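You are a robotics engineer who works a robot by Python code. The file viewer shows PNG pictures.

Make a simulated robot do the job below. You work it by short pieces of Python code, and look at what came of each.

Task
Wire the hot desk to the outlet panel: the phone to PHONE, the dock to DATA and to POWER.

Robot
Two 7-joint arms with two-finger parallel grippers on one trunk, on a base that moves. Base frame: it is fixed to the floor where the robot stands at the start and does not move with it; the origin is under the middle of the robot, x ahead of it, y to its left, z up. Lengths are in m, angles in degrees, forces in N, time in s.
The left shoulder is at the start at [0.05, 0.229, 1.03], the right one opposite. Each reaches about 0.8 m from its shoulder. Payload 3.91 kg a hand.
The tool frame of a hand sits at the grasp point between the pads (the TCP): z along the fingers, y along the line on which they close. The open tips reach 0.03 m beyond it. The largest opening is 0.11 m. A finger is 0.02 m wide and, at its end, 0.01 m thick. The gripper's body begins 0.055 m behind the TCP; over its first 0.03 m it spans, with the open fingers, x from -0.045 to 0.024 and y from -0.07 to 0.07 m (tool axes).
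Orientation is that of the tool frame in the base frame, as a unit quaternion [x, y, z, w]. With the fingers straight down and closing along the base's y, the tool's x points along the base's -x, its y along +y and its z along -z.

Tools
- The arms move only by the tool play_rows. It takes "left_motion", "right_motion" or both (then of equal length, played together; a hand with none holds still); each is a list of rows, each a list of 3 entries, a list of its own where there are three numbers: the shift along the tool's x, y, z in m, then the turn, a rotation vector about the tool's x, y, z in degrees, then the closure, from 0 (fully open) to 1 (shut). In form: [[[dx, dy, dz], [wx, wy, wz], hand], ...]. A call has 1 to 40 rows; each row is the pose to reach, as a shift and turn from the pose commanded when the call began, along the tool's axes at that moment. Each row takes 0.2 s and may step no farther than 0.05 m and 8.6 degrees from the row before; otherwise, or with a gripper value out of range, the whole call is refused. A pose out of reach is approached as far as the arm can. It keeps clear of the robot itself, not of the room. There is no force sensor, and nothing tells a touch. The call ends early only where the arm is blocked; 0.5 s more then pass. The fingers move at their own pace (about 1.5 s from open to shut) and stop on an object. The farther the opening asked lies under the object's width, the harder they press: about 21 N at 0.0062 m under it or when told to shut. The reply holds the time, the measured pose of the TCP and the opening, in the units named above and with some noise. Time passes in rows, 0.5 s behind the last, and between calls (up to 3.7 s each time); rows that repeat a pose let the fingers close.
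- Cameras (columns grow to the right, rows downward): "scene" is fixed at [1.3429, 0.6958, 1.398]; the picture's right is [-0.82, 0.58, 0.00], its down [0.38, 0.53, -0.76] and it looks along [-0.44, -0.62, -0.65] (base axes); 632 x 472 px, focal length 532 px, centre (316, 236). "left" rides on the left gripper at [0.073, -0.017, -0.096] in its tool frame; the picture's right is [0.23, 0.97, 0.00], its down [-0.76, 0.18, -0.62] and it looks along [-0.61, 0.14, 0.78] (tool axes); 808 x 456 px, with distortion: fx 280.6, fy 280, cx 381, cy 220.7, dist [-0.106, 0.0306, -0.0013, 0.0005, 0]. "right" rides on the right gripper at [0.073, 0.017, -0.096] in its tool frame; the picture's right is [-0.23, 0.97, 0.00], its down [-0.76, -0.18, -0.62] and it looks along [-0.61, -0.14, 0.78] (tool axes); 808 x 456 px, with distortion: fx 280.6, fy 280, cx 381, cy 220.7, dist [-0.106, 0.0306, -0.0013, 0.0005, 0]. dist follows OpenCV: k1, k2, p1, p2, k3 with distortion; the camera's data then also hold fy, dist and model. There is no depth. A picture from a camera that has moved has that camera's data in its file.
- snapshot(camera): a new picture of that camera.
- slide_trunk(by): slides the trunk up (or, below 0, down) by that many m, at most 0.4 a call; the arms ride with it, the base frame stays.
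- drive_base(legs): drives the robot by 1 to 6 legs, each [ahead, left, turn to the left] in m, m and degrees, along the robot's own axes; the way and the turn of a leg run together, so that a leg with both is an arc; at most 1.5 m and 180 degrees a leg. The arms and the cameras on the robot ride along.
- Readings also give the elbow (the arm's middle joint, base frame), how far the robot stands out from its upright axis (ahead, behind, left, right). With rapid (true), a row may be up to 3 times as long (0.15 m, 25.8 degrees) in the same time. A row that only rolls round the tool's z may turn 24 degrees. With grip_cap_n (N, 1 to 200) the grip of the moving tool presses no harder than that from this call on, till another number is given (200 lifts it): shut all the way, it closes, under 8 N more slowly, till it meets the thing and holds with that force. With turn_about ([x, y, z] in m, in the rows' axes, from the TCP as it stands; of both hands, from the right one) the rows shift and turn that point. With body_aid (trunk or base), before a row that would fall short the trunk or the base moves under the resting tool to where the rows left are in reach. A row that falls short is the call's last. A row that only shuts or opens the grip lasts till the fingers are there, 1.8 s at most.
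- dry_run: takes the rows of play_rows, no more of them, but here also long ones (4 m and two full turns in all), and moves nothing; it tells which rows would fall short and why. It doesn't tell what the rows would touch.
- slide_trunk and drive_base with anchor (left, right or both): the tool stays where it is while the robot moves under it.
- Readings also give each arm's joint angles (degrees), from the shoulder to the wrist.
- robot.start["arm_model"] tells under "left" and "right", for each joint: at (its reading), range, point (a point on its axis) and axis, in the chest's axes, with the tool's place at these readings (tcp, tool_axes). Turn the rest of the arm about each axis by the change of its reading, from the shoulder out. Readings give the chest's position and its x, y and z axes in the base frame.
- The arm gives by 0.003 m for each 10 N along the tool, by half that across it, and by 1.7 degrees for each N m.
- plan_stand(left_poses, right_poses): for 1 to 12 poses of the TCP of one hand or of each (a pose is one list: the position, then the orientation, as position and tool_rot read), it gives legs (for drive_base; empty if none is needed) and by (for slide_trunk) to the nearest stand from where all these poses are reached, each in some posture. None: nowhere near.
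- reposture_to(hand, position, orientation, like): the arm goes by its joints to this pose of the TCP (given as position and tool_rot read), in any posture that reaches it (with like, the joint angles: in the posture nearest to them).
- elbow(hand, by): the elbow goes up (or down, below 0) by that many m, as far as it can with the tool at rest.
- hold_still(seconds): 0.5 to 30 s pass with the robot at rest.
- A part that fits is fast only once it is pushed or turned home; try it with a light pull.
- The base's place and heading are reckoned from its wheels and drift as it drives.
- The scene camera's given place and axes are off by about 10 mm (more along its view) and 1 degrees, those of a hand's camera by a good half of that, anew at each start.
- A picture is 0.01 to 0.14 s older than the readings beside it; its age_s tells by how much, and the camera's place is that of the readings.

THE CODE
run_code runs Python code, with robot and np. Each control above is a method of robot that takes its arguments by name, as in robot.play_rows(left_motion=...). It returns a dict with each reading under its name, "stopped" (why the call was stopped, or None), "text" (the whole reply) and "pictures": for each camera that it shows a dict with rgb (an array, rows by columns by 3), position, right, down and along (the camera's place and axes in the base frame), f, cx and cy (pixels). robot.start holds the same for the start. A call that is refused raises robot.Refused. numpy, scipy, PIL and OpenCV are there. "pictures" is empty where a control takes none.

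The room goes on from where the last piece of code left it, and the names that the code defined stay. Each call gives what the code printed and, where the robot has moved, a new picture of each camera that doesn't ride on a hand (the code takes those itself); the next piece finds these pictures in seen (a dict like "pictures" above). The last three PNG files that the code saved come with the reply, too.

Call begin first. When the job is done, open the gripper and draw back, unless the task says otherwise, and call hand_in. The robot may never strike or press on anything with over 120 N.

Request:
begin()

```text
The code runs in /workdir/runs/start0.
time_s: 0.0
left_position: [0.4004, 0.1891, 0.9381]
left_tool_rot: [0.0, 1.0, -0.001, 0.0]
left_grip_width: 0.1101
left_joint angles: [79.9, 44.3, -58.5, 114.2, 93.3, -115.2, 68.6]
left_elbow: [0.2787, 0.4352, 0.9986]
right_position: [0.3694, -0.1929, 0.9492]
right_tool_rot: [0.0, 1.0, 0.0, 0.0]
right_grip_width: 0.1099
right_joint angles: [81.7, 47.6, -57.9, 120.3, -81.4, 115.2, -107.0]
right_elbow: [0.272, -0.4463, 1.0095]
trunk travel left (down, up): [-0.25, 0.253]
robot x, y, heading: [0.001, 0.0001, -0.1]
stands out: [0.445, 0.295, 0.503, 0.516]
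chest position: [-0.0, 0.0001, 1.0309]
chest axes: [[1.0, 0.0, 0.0], [0.0, 1.0, 0.0], [0.0, 0.0, 1.0]]
at 0 s; pictures: scene
```

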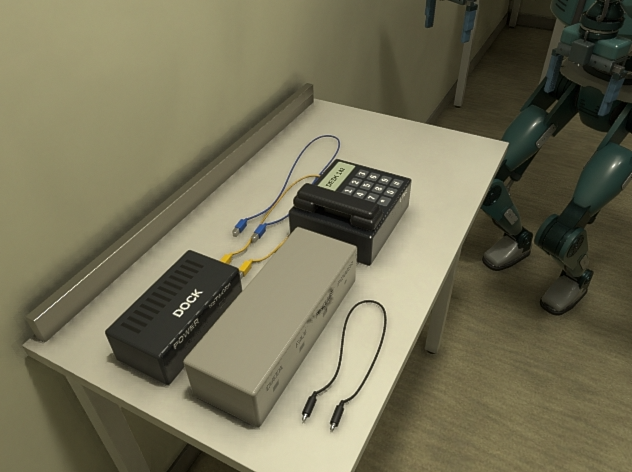

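```python
from PIL import Image
import json
print(robot.start.keys())
print(robot.start['text'])
print(robot.start['arm_model'])
for c in ['left','right','scene']:
    r=robot.snapshot(camera=c)
    p=r['pictures'][c]
    print({k:v for k,v in p.items() if k!='rgb'})
    im=Image.fromarray(p['rgb'])
    if c=='scene': im=im.resize((632*3,472*3),Image.LANCZOS)
    im.save(c+'.png')
```

```text
dict_keys(['stopped', 'text', 'time_s', 'left_position', 'left_tool_rot', 'left_grip_width', 'left_joint angles', 'left_elbow', 'right_position', 'right_tool_rot', 'right_grip_width', 'right_joint angles', 'right_elbow', 'trunk travel left (down, up)', 'robot x, y, heading', 'stands out', 'chest position', 'chest axes', 'pictures', 'arm_model'])
time_s: 0.0
left_position: [0.4004, 0.1891, 0.9381]
left_tool_rot: [0.0, 1.0, -0.001, 0.0]
left_grip_width: 0.1101
left_joint angles: [79.9, 44.3, -58.5, 114.2, 93.3, -115.2, 68.6]
left_elbow: [0.2787, 0.4352, 0.9986]
right_position: [0.3694, -0.1929, 0.9492]
right_tool_rot: [0.0, 1.0, 0.0, 0.0]
right_grip_width: 0.1099
right_joint angles: [81.7, 47.6, -57.9, 120.3, -81.4, 115.2, -107.0]
right_elbow: [0.272, -0.4463, 1.0095]
trunk travel left (down, up): [-0.25, 0.253]
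robot x, y, heading: [0.001, 0.0001, -0.1]
stands out: [0.445, 0.295, 0.503, 0.516]
chest position: [-0.0, 0.0001, 1.0309]
chest axes: [[1.0, 0.0, 0.0], [0.0, 1.0, 0.0], [0.0, 0.0, 1.0]]
{'left': {'at': [79.86, 44.32, -58.49, 114.15, 93.34, -115.17, 68.56], 'range': [[-66.0, 170.0], [-23.0, 147.0], [-147.0, 147.0], [2.0, 144.0], [-164.0, 164.0], [-115.0, 115.0], [-172.0, 172.0]], 'point': [[0.05, 0.1646, 0.0], [0.05, 0.229, 0.0], [0.1155, 0.294, -0.0117], [0.2819, 0.4334, -0.0308], [0.332, 0.3603, 0.011], [0.3995, 0.1884, 0.0978], [0.3995, 0.1884, 0.0428]], 'axis': [[0.0, -1.0, 0.0], [0.176, 0.0, 0.9844], [-0.7042, -0.6987, 0.1259], [0.2094, -0.3739, -0.9035], [-0.3308, 0.8424, -0.4252], [-0.9308, -0.3655, 0.0], [0.0, 0.0, 1.0]], 'slides': [False, False, False, False, False, False, False], 'tcp': [0.3995, 0.1884, -0.0922], 'tool_axes': [[-1.0, -0.0001, 0.0], [-0.0001, 1.0, 0.0], [0.0, 0.0, -1.0]]}, 'right': {'at': [81.71, 47.64, -57.9, 120.29, -81.38, 115.16, -107.01], 'range': [[-66.0, 170.0], [-23.0, 147.0], [-147.0, 147.0], [2.0, 144.0], [-164.0, 164.0], [-115.0, 115.0], [-172.0, 172.0]], 'point': [[0.05, -0.1646, 0.0], [0.05, -0.229, 0.0], [0.112, -0.2977, -0.009], [0.2706, -0.4466, -0.0214], [0.3146, -0.3705, 0.0221], [0.3685, -0.194, 0.1089], [0.3686, -0.194, 0.0539]], 'axis': [[0.0, -1.0, 0.0], [-0.1442, 0.0, -0.9896], [0.6668, -0.7389, -0.0971], [-0.2664, -0.3581, 0.8949], [0.2646, 0.8656, 0.4251], [-0.9563, 0.2924, -0.0002], [0.0001, -0.0001, -1.0]], 'slides': [False, False, False, False, False, False, False], 'tcp': [0.3686, -0.194, -0.0811], 'tool_axes': [[-1.0, -0.0002, -0.0001], [-0.0002, 1.0, -0.0001], [0.0001, -0.0001, -1.0]]}}
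{'position': array([0.3261, 0.1716, 1.0328]), 'right': array([-2.269e-01,  9.739e-01,  7.000e-04]), 'down': array([0.7623, 0.177 , 0.6226]), 'along': array([ 0.6062,  0.1418, -0.7826]), 'f': 280.6, 'cx': 381.0, 'cy': 220.7, 'fy': 280.0, 'dist': array([-0.106 ,  0.0306, -0.0013,  0.0005,  0.    ]), 'model': 'radial', 'age_s': 0.036}
{'position': array([ 0.2969, -0.1771,  1.0454]), 'right': array([ 2.260e-01,  9.741e-01, -1.000e-04]), 'down': array([ 0.7623, -0.1769,  0.6226]), 'along': array([ 0.6064, -0.1408, -0.7826]), 'f': 280.6, 'cx': 381.0, 'cy': 220.7, 'fy': 280.0, 'dist': array([-0.106 ,  0.0306, -0.0013,  0.0005,  0.    ]), 'model': 'radial', 'age_s': 0.045}
{'position': array([1.3429, 0.6958, 1.398 ]), 'right': array([-0.8152,  0.5792,  0.    ]), 'down': array([ 0.3774,  0.5311, -0.7586]), 'along': array([-0.4394, -0.6184, -0.6516]), 'f': 532.3, 'cx': 316.0, 'cy': 236.0, 'age_s': 0.064}
at 0 s; pictures: left.png, right.png, scene.png
```

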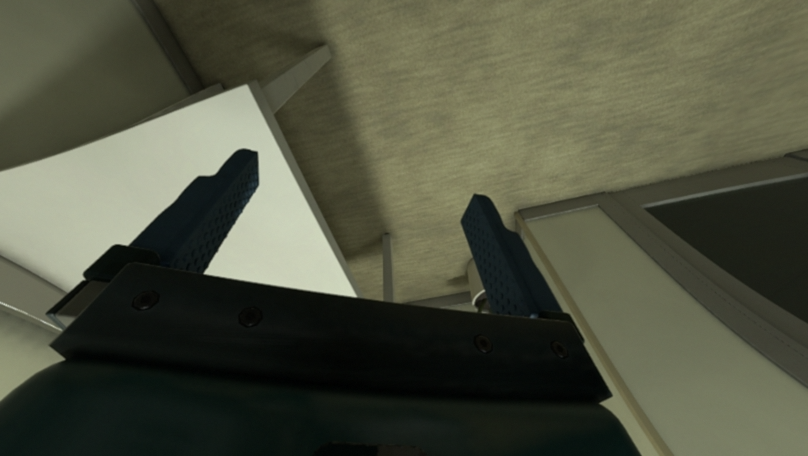

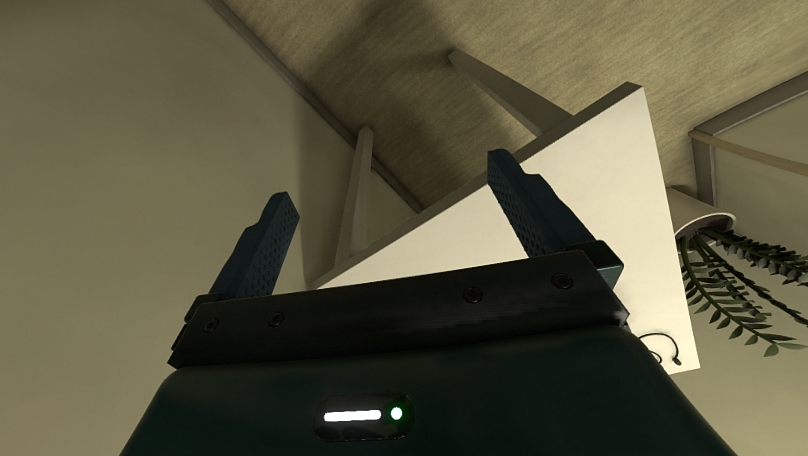

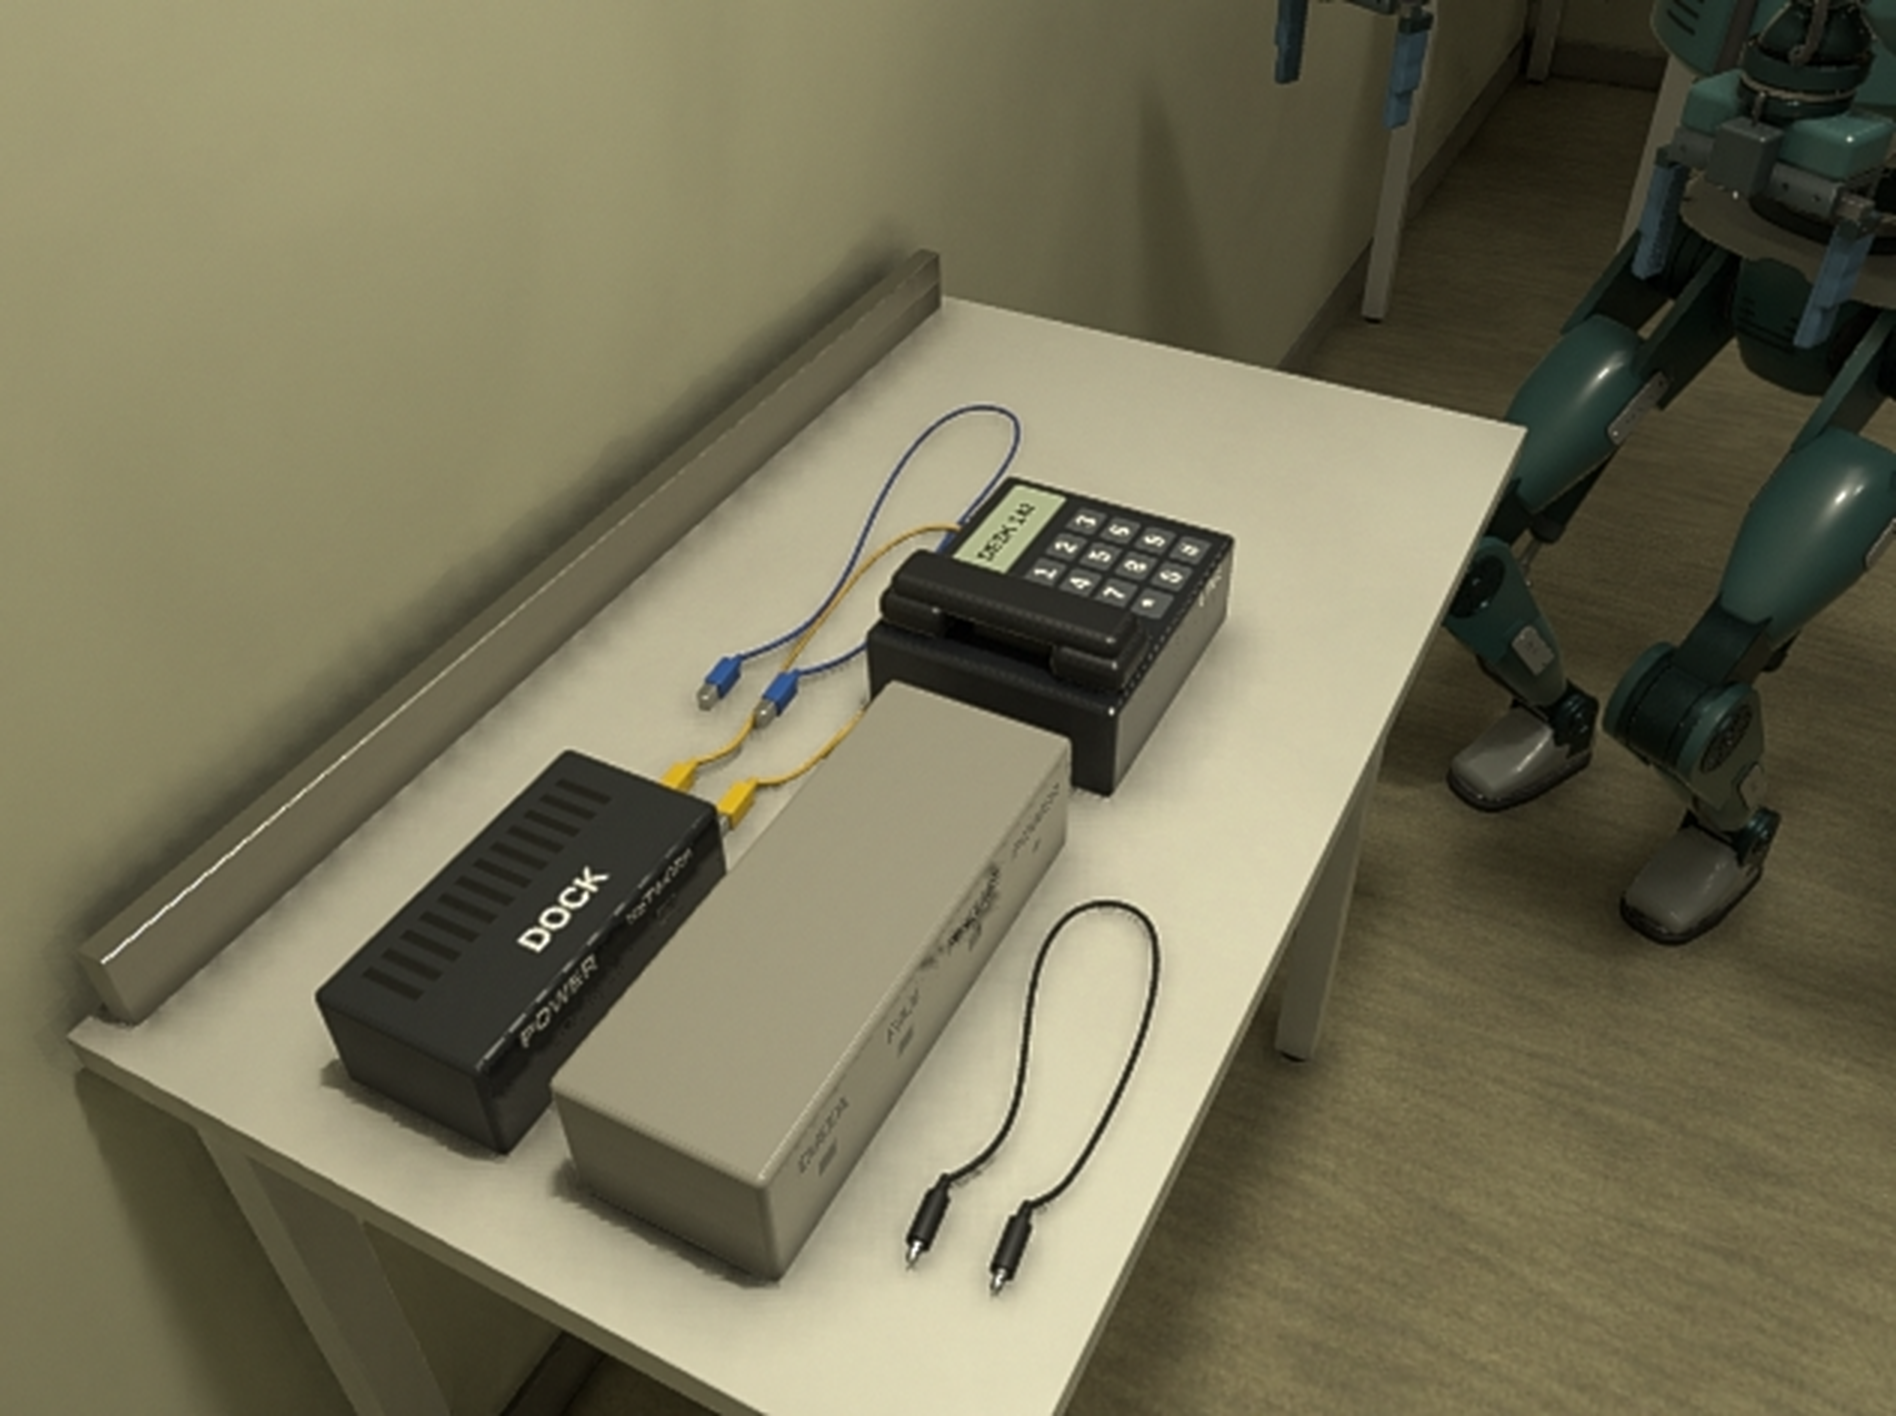

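```python
import cv2
from scipy.spatial.transform import Rotation as Rot
np.set_printoptions(precision=4,suppress=True)
def Kd(p):
    return np.array([[p['f'],0,p['cx']],[0,p.get('fy',p['f']),p['cy']],[0,0,1.]]), np.array(p.get('dist',np.zeros(5)),float)
def Rc(p):
    R=np.array([p['right'],p['down'],p['along']],float).T
    u,s,vt=np.linalg.svd(R); return u@vt
def ray(p,uv):
    K,d=Kd(p)
    n=cv2.undistortPointsIter(np.array([[uv]],float),K,d,None,None,(cv2.TERM_CRITERIA_COUNT|cv2.TERM_CRITERIA_EPS,100,1e-9))[0,0]
    v=Rc(p)@np.array([n[0],n[1],1]); return np.array(p['position'],float),v/np.linalg.norm(v)
def onz(p,uv,z):
    o,v=ray(p,uv); return o+v*(z-o[2])/v[2]
def proj(p,X):
    K,d=Kd(p); X=np.atleast_2d(X).astype(float)
    Xc=(X-p['position'])@Rc(p)
    return cv2.projectPoints(Xc,np.zeros(3),np.zeros(3),K,d)[0][:,0]
def tri(obs):
    A=np.zeros((3,3));b=np.zeros(3);rs=[]
    for p,uv in obs:
        o,v=ray(p,uv);M=np.eye(3)-np.outer(v,v);A+=M;b+=M@o;rs.append((o,M))
    X=np.linalg.solve(A,b)
    return X,[round(float(np.linalg.norm(M@(X-o))),4) for o,M in rs]
def snap(c):
    return robot.snapshot(camera=c)['pictures'][c]
L0,R0,S0=snap('left'),snap('right'),snap('scene')
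print(tri([(S0,(508,142.5)),(R0,(642,86)),(L0,(249,84))]))
print(tri([(S0,(313,98.5)),(R0,(316,287))]))
for z in [0.72]:
  for n,uv in dict(c1=(508,142.5),c2=(313,98.5),c3=(23,346),e=(352,471),e2=(255,471),phone_bl=(370,265),phone_br=(409,205),pan_bl=(259,427),pan_br=(356,282),pan_back=(190,393),dock_fl=(168,384),dock_bl=(114,359),bp1=(308,407),bp2=(337,415),bl1=(240,227),bl2=(259,232),y1=(226,259),y2=(245,267),blueloop=(330,136),blkloop=(370,301)).items():
    print(n,onz(S0,uv,z))
```

```text
(array([0.3984, 0.0753, 0.7718]), [0.0233, 0.0184, 0.007])
(array([ 0.6107, -0.3512,  0.7727]), [0.003, 0.003])
c1 [0.2968 0.0381 0.72  ]
c2 [ 0.5508 -0.4335  0.72  ]
c3 [1.4161 0.0017 0.72  ]
e [1.1175 0.4589 0.72  ]
e2 [1.2196 0.3863 0.72  ]
phone_bl [0.8522 0.1765 0.72  ]
phone_br [0.6689 0.0839 0.72  ]
pan_bl [1.1839 0.3363 0.72  ]
pan_br [0.9004 0.1957 0.72  ]
pan_back [1.2382 0.2319 0.72  ]
dock_fl [1.2582 0.1992 0.72  ]
dock_bl [1.3078 0.1091 0.72  ]
bp1 [1.1112 0.3501 0.72  ]
bp2 [1.0852 0.384  0.72  ]
bl1 [ 0.9933 -0.0579  0.72  ]
bl2 [ 0.9703 -0.0227  0.72  ]
y1 [1.0603 0.0088 0.72  ]
y2 [1.0421 0.048  0.72  ]
blueloop [ 0.6347 -0.2404  0.72  ]
blkloop [0.9092 0.245  0.72  ]
at 0 s; pictures: none, as the robot has not moved
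```

```python
print(tri([(R0,(642,86)),(L0,(249,84))]))
print(tri([(S0,(508,142.5)),(L0,(249,84))]))
print(tri([(S0,(508,142.5)),(R0,(642,86))]))
for z in [0.76]:
  for n,uv in dict(c1=(508,142.5),c2=(313,98.5),c3=(23,346),e=(352,471),e2=(255,471),phone_bl=(370,265),phone_br=(409,205),pan_bl=(259,427),pan_br=(356,282),pan_back=(190,393),dock_fl=(168,384),dock_bl=(114,359),bp1=(308,407),bp2=(337,415),bl1=(240,227),bl2=(259,232),y1=(226,259),y2=(245,267),blueloop=(330,136),blkloop=(370,301)).items():
    print(n,onz(S0,uv,z))
  print(onz(R0,(642,86),z),onz(L0,(249,84),z),onz(R0,(700,369),z))
Image.fromarray(S0['rgb'][130:440,90:420]).resize((330*5,310*5),Image.BICUBIC).save('a.png')
```

```text
(array([0.4086, 0.0651, 0.7596]), [0.0009, 0.0009])
(array([0.395 , 0.0878, 0.7865]), [0.0117, 0.0117])
(array([0.3954, 0.0776, 0.7685]), [0.0206, 0.0206])
c1 [0.3585 0.0769 0.76  ]
c2 [ 0.5975 -0.3669  0.76  ]
c3 [1.4118 0.0427 0.76  ]
e [1.1308 0.4728 0.76  ]
e2 [1.2269 0.4046 0.76  ]
phone_bl [0.8811 0.2071 0.76  ]
phone_br [0.7087 0.12   0.76  ]
pan_bl [1.1933 0.3575 0.76  ]
pan_br [0.9265 0.2252 0.76  ]
pan_back [1.2444 0.2593 0.76  ]
dock_fl [1.2632 0.2285 0.76  ]
dock_bl [1.3099 0.1437 0.76  ]
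bp1 [1.1249 0.3705 0.76  ]
bp2 [1.1004 0.4024 0.76  ]
bl1 [ 1.0139 -0.0135  0.76  ]
bl2 [0.9923 0.0197 0.76  ]
y1 [1.077  0.0494 0.76  ]
y2 [1.0598 0.0862 0.76  ]
blueloop [ 0.6765 -0.1852  0.76  ]
blkloop [0.9348 0.2716 0.76  ]
[0.4094 0.0649 0.76  ] [0.4076 0.0654 0.76  ] [1.2082 0.4871 0.76  ]
at 0 s; pictures: a.png
```

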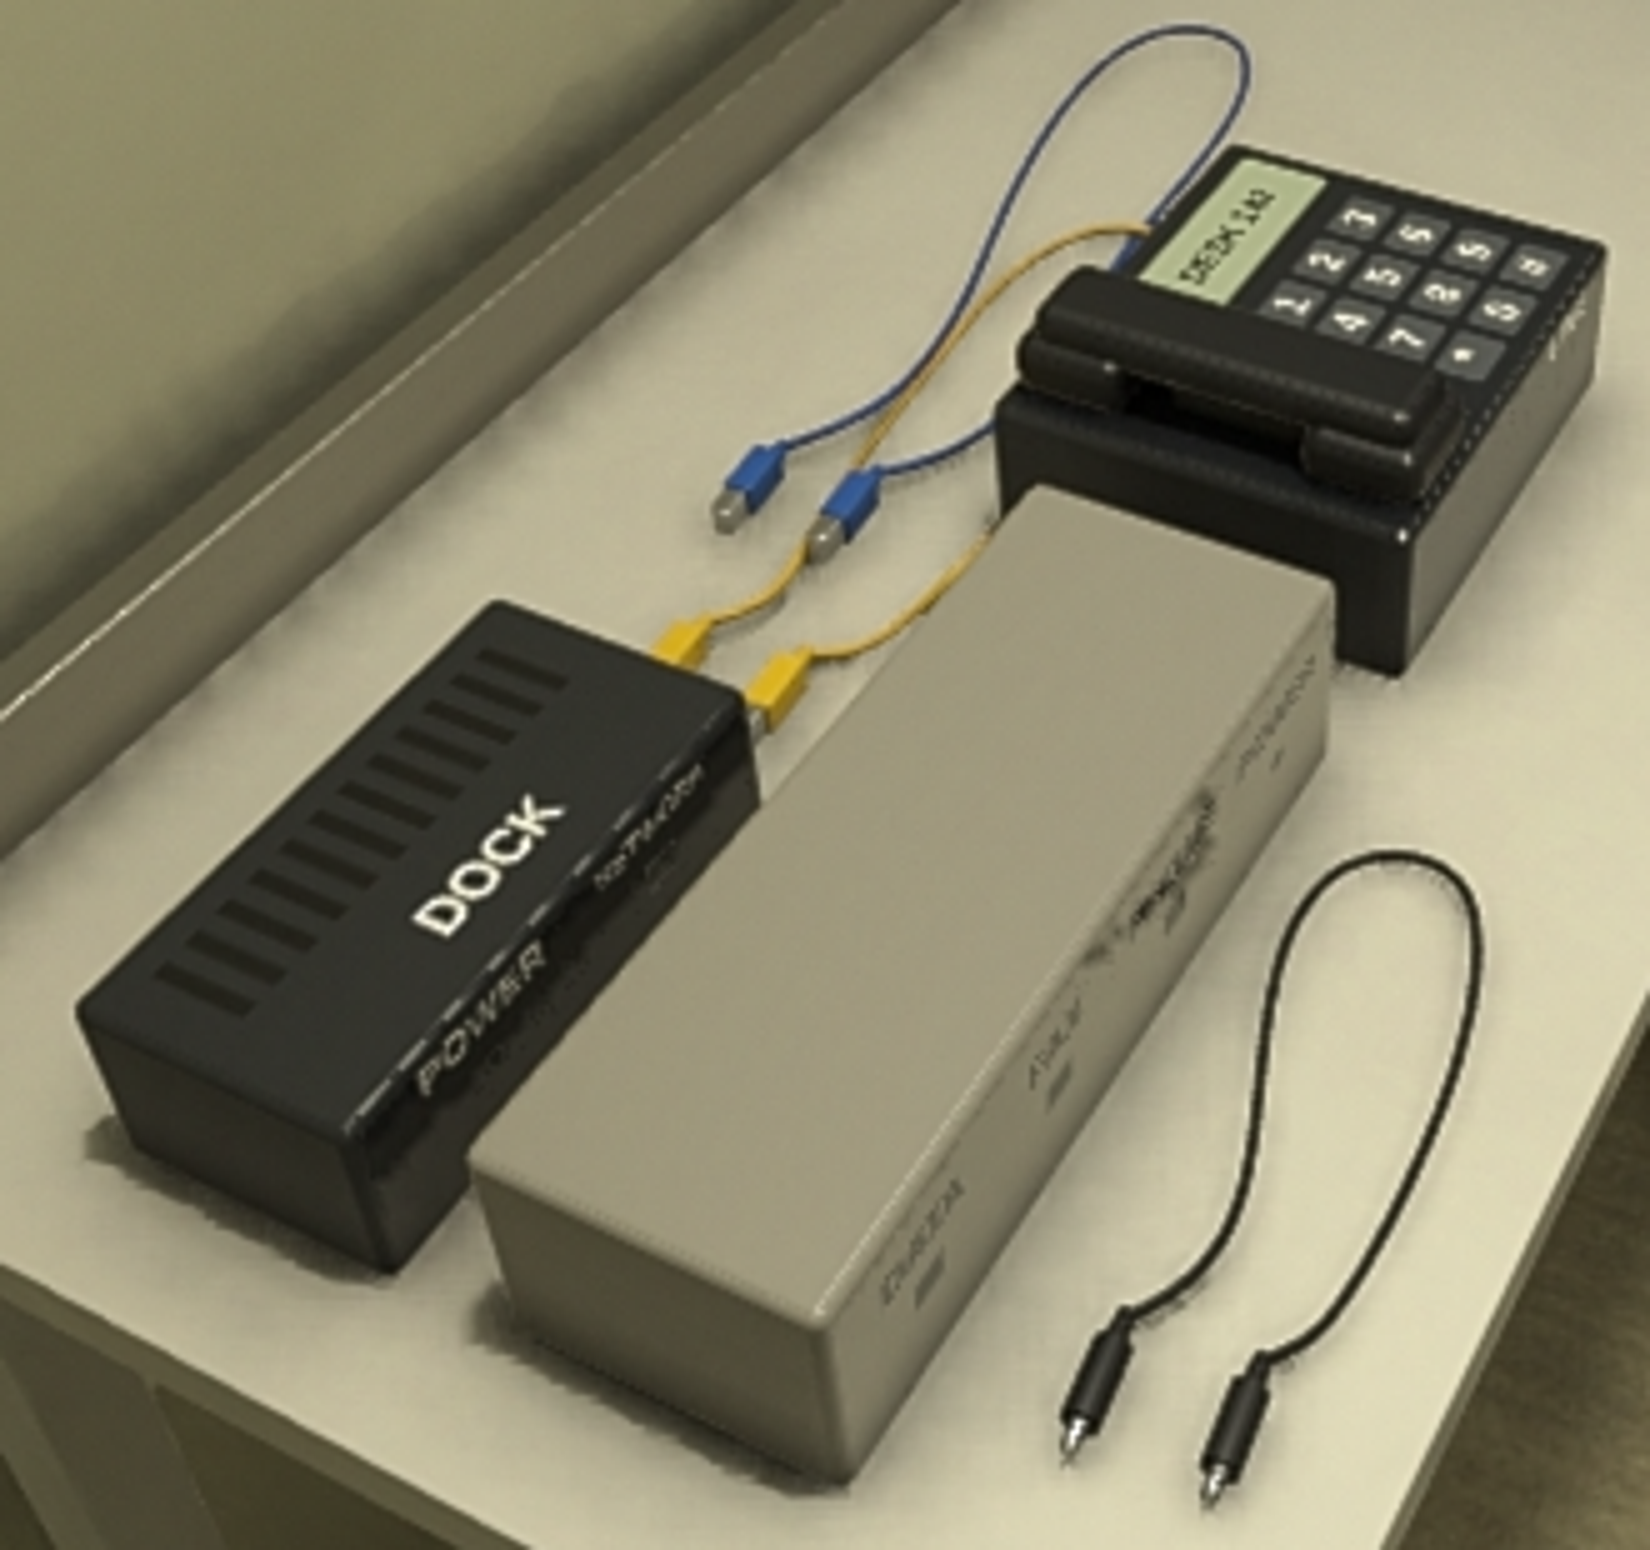

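```python
for uv in [(516,212),(607,192),(700,172),(807,152),(387,234),(329,48),(392,303),(470,293)]:
    print(uv,onz(L0,uv,0))
for uv in [(452,53),(367,130),(692,133),(807,72),(670,190),(208,0),(425,210)]:
    print(uv,onz(R0,uv,0))
state={}
def upd(r):
    for k,v in r.items():
        if k not in('pictures','text'): state[k]=v
    return r
upd(robot.start)
def pose(h):
    return np.array(state[h+'_position'],float),Rot.from_quat(state[h+'_tool_rot']).as_matrix()
def rows_to(p0,R0_,p1,R1,g,step=0.04,ang=7.5,n=None):
    d=R0_.T@(p1-p0); w=Rot.from_matrix(R0_.T@R1).as_rotvec(degrees=True)
    if n is None: n=int(max(1,np.ceil(np.linalg.norm(d)/step),np.ceil(np.linalg.norm(w)/ang)))
    return [[list(map(float,d*i/n)),list(map(float,w*i/n)),float(g)] for i in range(1,n+1)]
p,R=pose('left')
R1=Rot.from_euler('y',-45,degrees=True).as_matrix()@R
print(R1)
rows=rows_to(p,R,p+np.array([0.05,0.05,0.15]),R1,0)
print(robot.dry_run(left_motion=rows)['text'])
```

```text
(516, 212) [0.9321 0.965  0.    ]
(607, 192) [0.7266 1.3362 0.    ]
(700, 172) [0.532  1.6919 0.    ]
(807, 152) [0.3731 2.0039 0.    ]
(387, 234) [1.2006 0.4062 0.    ]
(329, 48) [0.4665 0.0318 0.    ]
(392, 303) [1.7495 0.5741 0.    ]
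(470, 293) [1.551  1.0112 0.    ]
(452, 53) [0.4672 0.0248 0.    ]
(367, 130) [ 0.6632 -0.3171  0.    ]
(692, 133) [0.949  0.9825 0.    ]
(807, 72) [0.8011 1.2244 0.    ]
(670, 190) [1.2379 1.0132 0.    ]
(208, 0) [ 0.1396 -0.6885  0.    ]
(425, 210) [ 1.0913 -0.1523  0.    ]
[[-0.7071  0.0014  0.7071]
 [ 0.      1.     -0.002 ]
 [-0.7071 -0.0014 -0.7071]]
every row is in reach
at 0 s; pictures: scene
```

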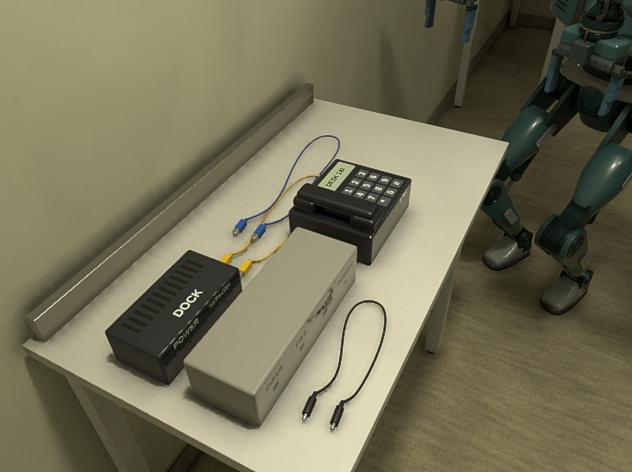

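```python
def play(h,rows,**kw):
    r=None
    r=upd(robot.play_rows(**{h+'_motion':rows},**kw))
    if r['stopped']: print('STOPPED',r['stopped'])
    return r
def move(h,p1,R1=None,g=None,step=0.04,ang=7.5,hold=0,**kw):
    p,R=cmd[h]
    if R1 is None: R1=R
    if g is None: g=grip[h]
    p1=np.array(p1,float)
    rows=rows_to(p,R,p1,R1,g,step,ang)
    rows+= [rows[-1]]*hold
    assert len(rows)<=40,len(rows)
    r=play(h,rows,**kw)
    grip[h]=g
    pm,Rm=pose(h)
    e=np.linalg.norm(pm-p1); ea=np.degrees(Rot.from_matrix(Rm.T@R1).magnitude())
    if r['stopped'] or e>0.01:
        print('off',e,ea,r['text']); cmd[h]=(pm,Rm)
    else: cmd[h]=(p1,R1)
    return r
cmd={h:pose(h) for h in['left','right']}; grip={'left':0,'right':0}
def save(p,name,rot=True,s=1):
    im=Image.fromarray(p['rgb'])
    if rot: im=im.rotate(180)
    if s!=1: im=im.resize((int(im.width*s),int(im.height*s)),Image.BICUBIC)
    im.save(name)
p,R=pose('left')
R1=Rot.from_euler('y',-55,degrees=True).as_matrix()@R
move('left',p+np.array([0.05,0.05,0.2]),R1)
L1=snap('left');save(L1,'a.png')
R2=Rot.from_euler('z',60,degrees=True).as_matrix()@R1
move('left',p+np.array([0.0,0.2,0.2]),R2)
L2=snap('left');save(L2,'b.png')
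print(state)
```

```text
{'stopped': None, 'time_s': 4.2, 'left_position': [0.3995, 0.3893, 1.1382], 'left_tool_rot': [-0.442, 0.768, 0.23, 0.403], 'left_grip_width': 0.1101, 'left_joint angles': [153.5, 58.8, -119.7, 118.6, 72.9, -115.4, 96.2], 'left_elbow': [0.1383, 0.4838, 1.1849], 'right_position': [0.3695, -0.1928, 0.9491], 'right_tool_rot': [0.0, 1.0, 0.0, 0.0], 'right_grip_width': 0.1099, 'right_joint angles': [81.6, 47.7, -57.9, 120.4, -81.5, 115.1, -107.0], 'right_elbow': [0.2729, -0.449, 1.0106], 'trunk travel left (down, up)': [-0.25, 0.253], 'robot x, y, heading': [0.001, 0.0001, -0.1], 'stands out': [0.47, 0.295, 0.555, 0.516], 'chest position': [0.0002, 0.0004, 1.0313], 'chest axes': [[1.0, 0.0, -0.0001], [0.0, 1.0, -0.0001], [0.0001, 0.0001, 1.0]], 'arm_model': {'left': {'at': [79.86, 44.32, -58.49, 114.15, 93.34, -115.17, 68.56], 'range': [[-66.0, 170.0], [-23.0, 147.0], [-147.0, 147.0], [2.0, 144.0], [-164.0, 164.0], [-115.0, 115.0], [-172.0, 172.0]], 'point': [[0.05, 0.1646, 0.0], [0.05, 0.229, 0.0], [0.1155, 0.294, -0.0117], [0.2819, 0.4334, -0.0308], [0.332, 0.3603, 0.011], [0.3995, 0.1884, 0.0978], [0.3995, 0.1884, 0.0428]], 'axis': [[0.0, -1.0, 0.0], [0.176, 0.0, 0.9844], [-0.7042, -0.6987, 0.1259], [0.2094, -0.3739, -0.9035], [-0.3308, 0.8424, -0.4252], [-0.9308, -0.3655, 0.0], [0.0, 0.0, 1.0]], 'slides': [False, False, False, False, False, False, False], 'tcp': [0.3995, 0.1884, -0.0922], 'tool_axes': [[-1.0, -0.0001, 0.0], [-0.0001, 1.0, 0.0], [0.0, 0.0, -1.0]]}, 'right': {'at': [81.71, 47.64, -57.9, 120.29, -81.38, 115.16, -107.01], 'range': [[-66.0, 170.0], [-23.0, 147.0], [-147.0, 147.0], [2.0, 144.0], [-164.0, 164.0], [-115.0, 115.0], [-172.0, 172.0]], 'point': [[0.05, -0.1646, 0.0], [0.05, -0.229, 0.0], [0.112, -0.2977, -0.009], [0.2706, -0.4466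, -0.0214], [0.3146, -0.3705, 0.0221], [0.3685, -0.194, 0.1089], [0.3686, -0.194, 0.0539]], 'axis': [[0.0, -1.0, 0.0], [-0.1442, 0.0, -0.9896], [0.6668, -0.7389, -0.0971], [-0.2664, -0.3581, 0.8949], [0.2646, 0.8656, 0.4251], [-0.9563, 0.2924, -0.0002], [0.0001, -0.0001, -1.0]], 'slides': [False, False, False, False, False, False, False], 'tcp': [0.3686, -0.194, -0.0811], 'tool_axes': [[-1.0, -0.0002, -0.0001], [-0.0002, 1.0, -0.0001], [0.0001, -0.0001, -1.0]]}}, "left joints allow a turn about the tool's z of": [270.0, -70.0]}
at 4 s; pictures: scene, a.png, b.png
```

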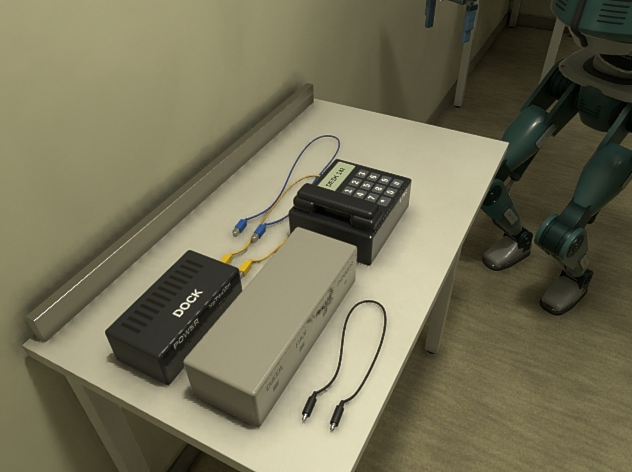

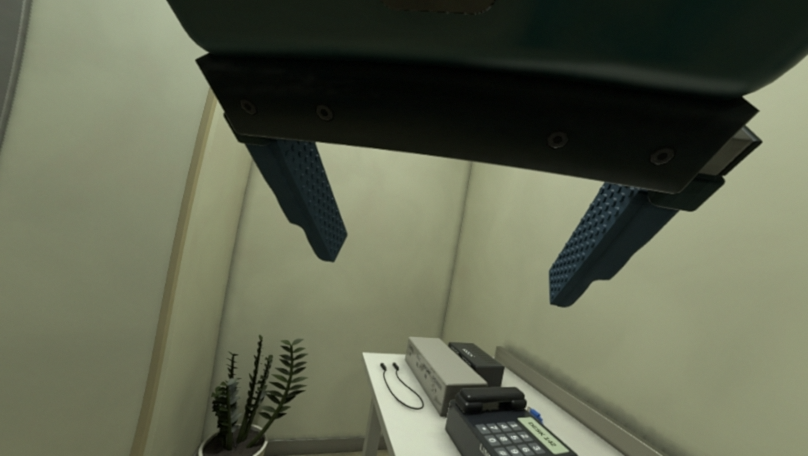

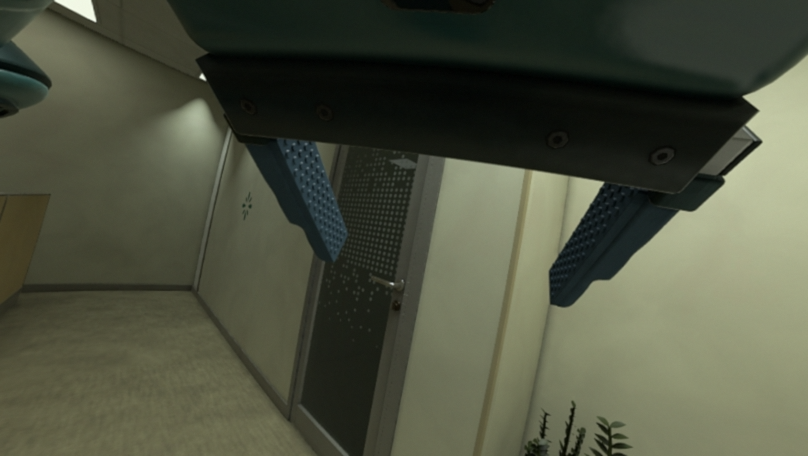

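```python
Rdown=np.diag([-1.,1,-1])
move('left',[0.40,0.19,0.95],Rdown)
r=upd(robot.slide_trunk(by=0.15));print(r['text'])
r=upd(robot.drive_base(legs=[[0,0.42,0],[0,0,-62.2]]));print(r['text'])
```

```text
time_s: 9.2
left_position: [0.3968, 0.188, 1.0973]
left_tool_rot: [-0.002, 1.0, 0.0, 0.0]
left_grip_width: 0.1101
left_joint angles: [125.0, 47.0, -111.5, 114.1, 113.3, -85.5, 61.9]
left_elbow: [0.2366, 0.4437, 1.3048]
right_position: [0.3702, -0.1943, 1.0989]
right_tool_rot: [0.0, 1.0, 0.0, 0.0]
right_grip_width: 0.1099
right_joint angles: [81.6, 47.6, -57.8, 120.3, -81.4, 115.2, -107.0]
right_elbow: [0.2734, -0.4471, 1.1593]
trunk travel left (down, up): [-0.4, 0.103]
robot x, y, heading: [0.001, 0.0001, -0.1]
stands out: [0.443, 0.295, 0.51, 0.516]
chest position: [0.0013, -0.0003, 1.1798]
chest axes: [[1.0, 0.0, -0.0001], [0.0, 1.0, 0.0], [0.0001, 0.0, 1.0]]
time_s: 17.3
left_position: [0.3971, 0.5808, 1.0982]
left_tool_rot: [0.0, 1.0, 0.0, 0.0]
left_grip_width: 0.1101
left_joint angles: [125.1, 47.0, -111.5, 114.0, 113.4, -85.6, 61.9]
left_elbow: [0.241, 0.8374, 1.3017]
right_position: [0.3664, 0.1997, 1.0987]
right_tool_rot: [0.002, 1.0, -0.001, 0.0]
right_grip_width: 0.1099
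right_joint angles: [81.6, 47.6, -57.8, 120.3, -81.4, 115.3, -107.0]
right_elbow: [0.2683, -0.0539, 1.158]
trunk travel left (down, up): [-0.4, 0.103]
robot x, y, heading: [-0.0024, 0.3903, -0.1]
stands out: [0.443, 0.295, 0.51, 0.516]
chest position: [-0.0022, 0.3951, 1.1802]
chest axes: [[1.0, -0.0038, 0.0], [0.0038, 1.0, 0.0], [0.0, 0.0, 1.0]]
stopped in leg 1: the robot was blocked (the scanner: something stands in the base's way); the commanded pose is now the measured one
at 17 s; pictures: scene
```

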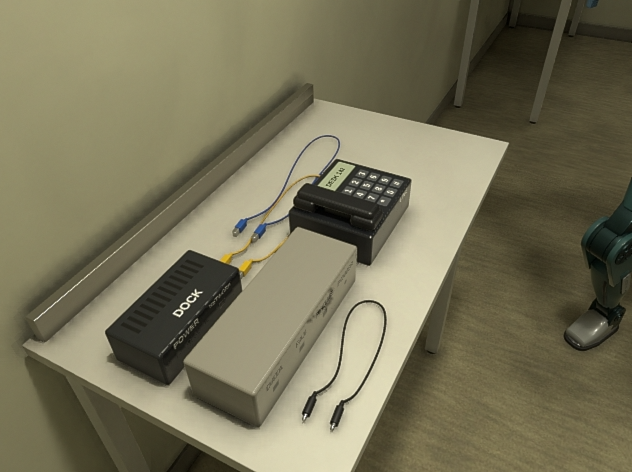

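```python
def sync():
    for h in['left','right']: cmd[h]=pose(h)
sync()
def Rz(a): return Rot.from_euler('z',a,degrees=True).as_matrix()
def Ry(a): return Rot.from_euler('y',a,degrees=True).as_matrix()
def Rx(a): return Rot.from_euler('x',a,degrees=True).as_matrix()
p,R=cmd['left']
La=snap('left');save(La,'a.png')
move('left',p+np.array([0,0.05,0.05]),Rz(110)@Ry(-20)@Rdown)
Lb=snap('left');save(Lb,'b.png')
print(state['left_position'],state['left_joint angles'],Lb['position'],Lb['along'])
```

```text
[0.3968, 0.6313, 1.1468] [140.2, 36.7, -127.5, 105.7, 120.6, -98.3, 162.5] [0.446  0.5434 1.2127] [-0.4232  0.7388 -0.5244]
at 21 s; pictures: scene, a.png, b.png
```

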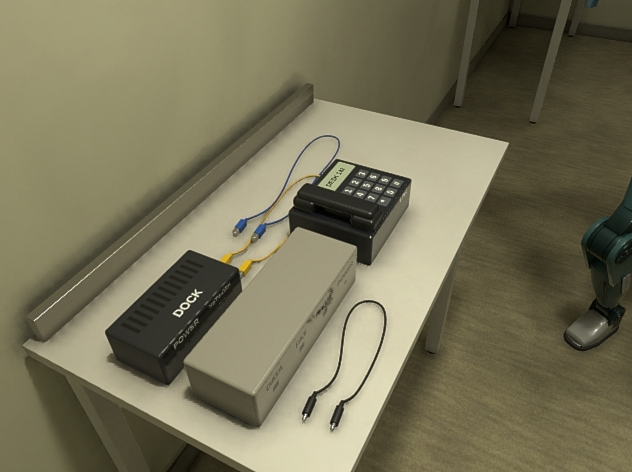

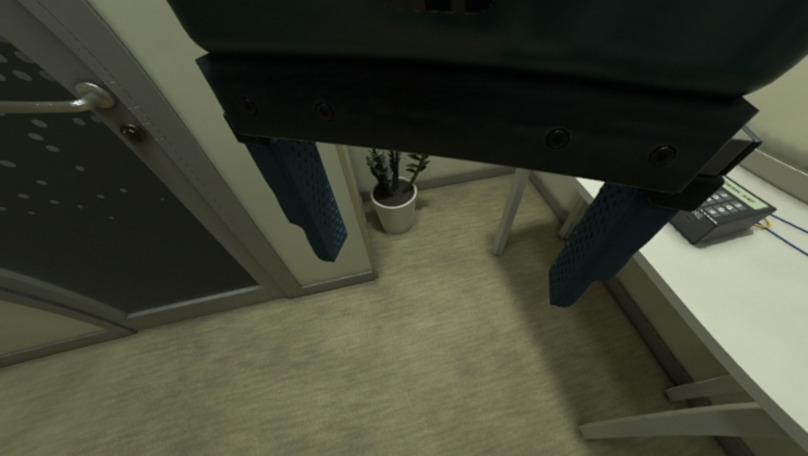

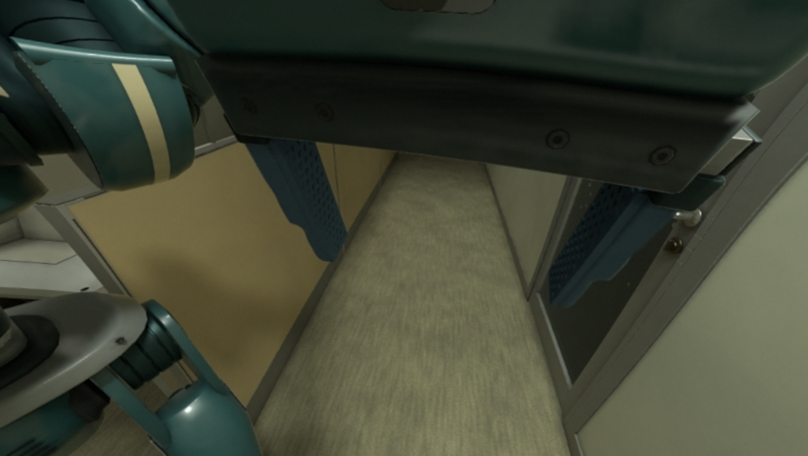

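```python
def un(uv): return (807-uv[0],455-uv[1])
TH=27.8
def desk(X): return Rz(-TH)@np.array(X,float)
for uv in [(252,422),(300,330),(395,160),(570,430),(530,300),(487,165)]:
    X=onz(Lb,un(uv),0);print(uv,X,desk(X))
for uv in [(376,278),(295,296),(133,331),(497,254),(584,434),(397,233)]:
    X=onz(La,un(uv),0);print(uv,X,desk(X))
print(desk([0,0.39,0]))
move('left',[0.38,0.58,1.15],Rz(150)@Ry(-5)@Rdown)
Lc=snap('left');save(Lc,'b.png')
print(state['left_joint angles'])
```

```text
(252, 422) [-0.3132  0.6322  0.    ] [0.0178 0.7053 0.    ]
(300, 330) [-0.5355  1.0333  0.    ] [0.0082 1.1638 0.    ]
(395, 160) [-1.9635  3.6741  0.    ] [-0.0233  4.1658  0.    ]
(570, 430) [0.7625 1.3326 0.    ] [1.296  0.8232 0.    ]
(530, 300) [0.4033 2.007  0.    ] [1.2928 1.5873 0.    ]
(487, 165) [-0.8779  4.4838  0.    ] [1.3146 4.3758 0.    ]
(376, 278) [0.9323 0.9567 0.    ] [1.2709 0.4115 0.    ]
(295, 296) [0.7474 1.301  0.    ] [1.2679 0.8023 0.    ]
(133, 331) [0.3963 1.9613 0.    ] [1.2653 1.5501 0.    ]
(497, 254) [1.2093 0.393  0.    ] [ 1.253  -0.2163  0.    ]
(584, 434) [0.4779 0.01   0.    ] [ 0.4275 -0.214   0.    ]
(397, 233) [1.2259 0.9385 0.    ] [1.5222 0.2585 0.    ]
[0.1819 0.345  0.    ]
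off 0.02417064335097438 19.51479285917859 time_s: 22.0
left_position: [0.3883, 0.6027, 1.1498]
left_tool_rot: [0.908, -0.406, -0.09, -0.052]
left_grip_width: 0.1101
left_joint angles: [154.8, 25.5, -146.6, 106.5, 140.2, -80.3, 172.7]
left_elbow: [0.1877, 0.7466, 1.4288]
left hand out of reach, approached as far as the arm can: row 4 (row 4: joint 3, 7 at its end (1 is at the shoulder); short by 0.007 m and 6.0 degrees)
right_position: [0.3665, 0.1998, 1.0986]
right_tool_rot: [0.002, 1.0, -0.001, 0.0]
right_grip_width: 0.1099
right_joint angles: [81.5, 47.6, -57.8, 120.3, -81.5, 115.2, -107.0]
right_elbow: [0.269, -0.0527, 1.1615]
left joints allow a turn about the tool's z of: [360.0, 0.0]
trunk travel left (down, up): [-0.4, 0.103]
robot x, y, heading: [-0.0023, 0.3903, -0.1]
stands out: [0.49, 0.295, 0.422, 0.516]
chest position: [-0.0018, 0.3944, 1.1817]
chest axes: [[1.0, -0.0038, 0.0], [0.0038, 1.0, 0.0001], [0.0, -0.0001, 1.0]]
[154.8, 25.5, -146.6, 106.5, 140.2, -80.3, 172.7]
at 22 s; pictures: scene, b.png
```

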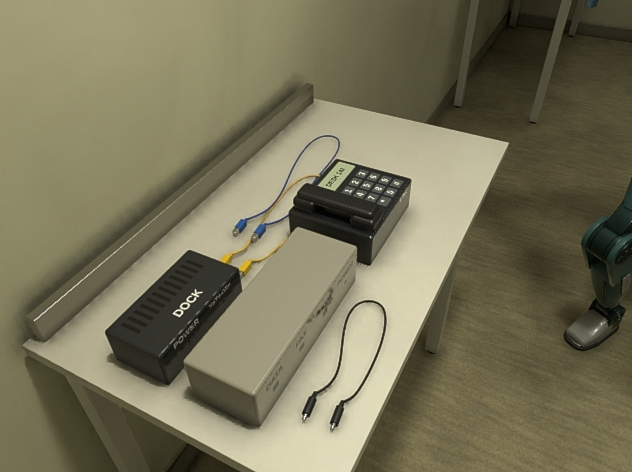

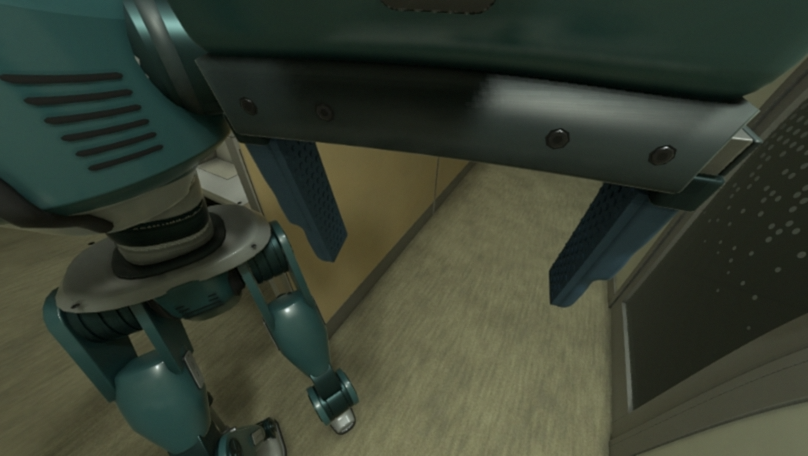

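```python
move('left',[0.397,0.58,1.10],Rdown)
print(state['left_joint angles'],state['left_elbow'])
r=upd(robot.drive_base(legs=[[0.44,0.20,0],[0,0,-62.1]]));print(r['text']);sync()
```

```text
[126.7, 46.4, -113.5, 114.1, 114.2, -84.6, 61.1] [0.2388, 0.8343, 1.3127]
time_s: 31.6
left_position: [0.8059, 0.3519, 1.0993]
left_tool_rot: [0.495, 0.869, 0.001, 0.0]
left_grip_width: 0.1101
left_joint angles: [126.7, 46.3, -113.6, 113.9, 114.3, -84.6, 61.2]
left_elbow: [0.9419, 0.618, 1.3085]
right_position: [0.4631, 0.1804, 1.0993]
right_tool_rot: [0.494, 0.869, 0.0, -0.001]
right_grip_width: 0.1099
right_joint angles: [81.5, 47.7, -57.8, 120.4, -81.5, 115.1, -107.0]
right_elbow: [0.1977, 0.1378, 1.1573]
trunk travel left (down, up): [-0.401, 0.102]
robot x, y, heading: [0.4426, 0.5983, -59.4]
stands out: [0.443, 0.295, 0.508, 0.516]
chest position: [0.4406, 0.5964, 1.1812]
chest axes: [[0.5112, -0.8595, 0.0], [0.8595, 0.5112, 0.0001], [-0.0001, -0.0001, 1.0]]
at 32 s; pictures: scene
```

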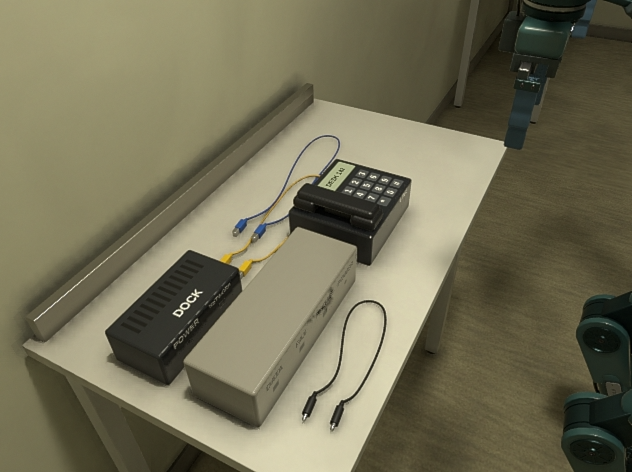

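```python
print(desk([0.4426,0.5983,0]))
r=upd(robot.drive_base(legs=[[0.10,0.20,-2.8]]));print(r['text']);sync()
print(desk(state['chest position']))
La=snap('left');save(La,'a.png',s=1.5)
Ra=snap('right');save(Ra,'b.png',s=1.5)
```

```text
[0.6706 0.3228 0.    ]
time_s: 34.0
left_position: [1.0104, 0.3441, 1.0981]
left_tool_rot: [0.517, 0.856, 0.002, 0.0]
left_grip_width: 0.1101
left_joint angles: [126.7, 46.4, -113.6, 114.0, 114.3, -84.6, 61.2]
left_elbow: [1.1597, 0.6012, 1.3094]
right_position: [0.6612, 0.191, 1.0995]
right_tool_rot: [0.516, 0.857, 0.0, 0.0]
right_grip_width: 0.1099
right_joint angles: [81.5, 47.6, -57.8, 120.3, -81.5, 115.2, -107.0]
right_elbow: [0.3909, 0.162, 1.1594]
trunk travel left (down, up): [-0.401, 0.102]
robot x, y, heading: [0.6606, 0.6076, -62.4]
stands out: [0.443, 0.295, 0.508, 0.516]
chest position: [0.6589, 0.608, 1.1805]
chest axes: [[0.4656, -0.885, 0.0002], [0.885, 0.4656, 0.0004], [-0.0005, 0.0, 1.0]]
[0.8664 0.2305 1.1805]
at 34 s; pictures: scene, a.png, b.png
```

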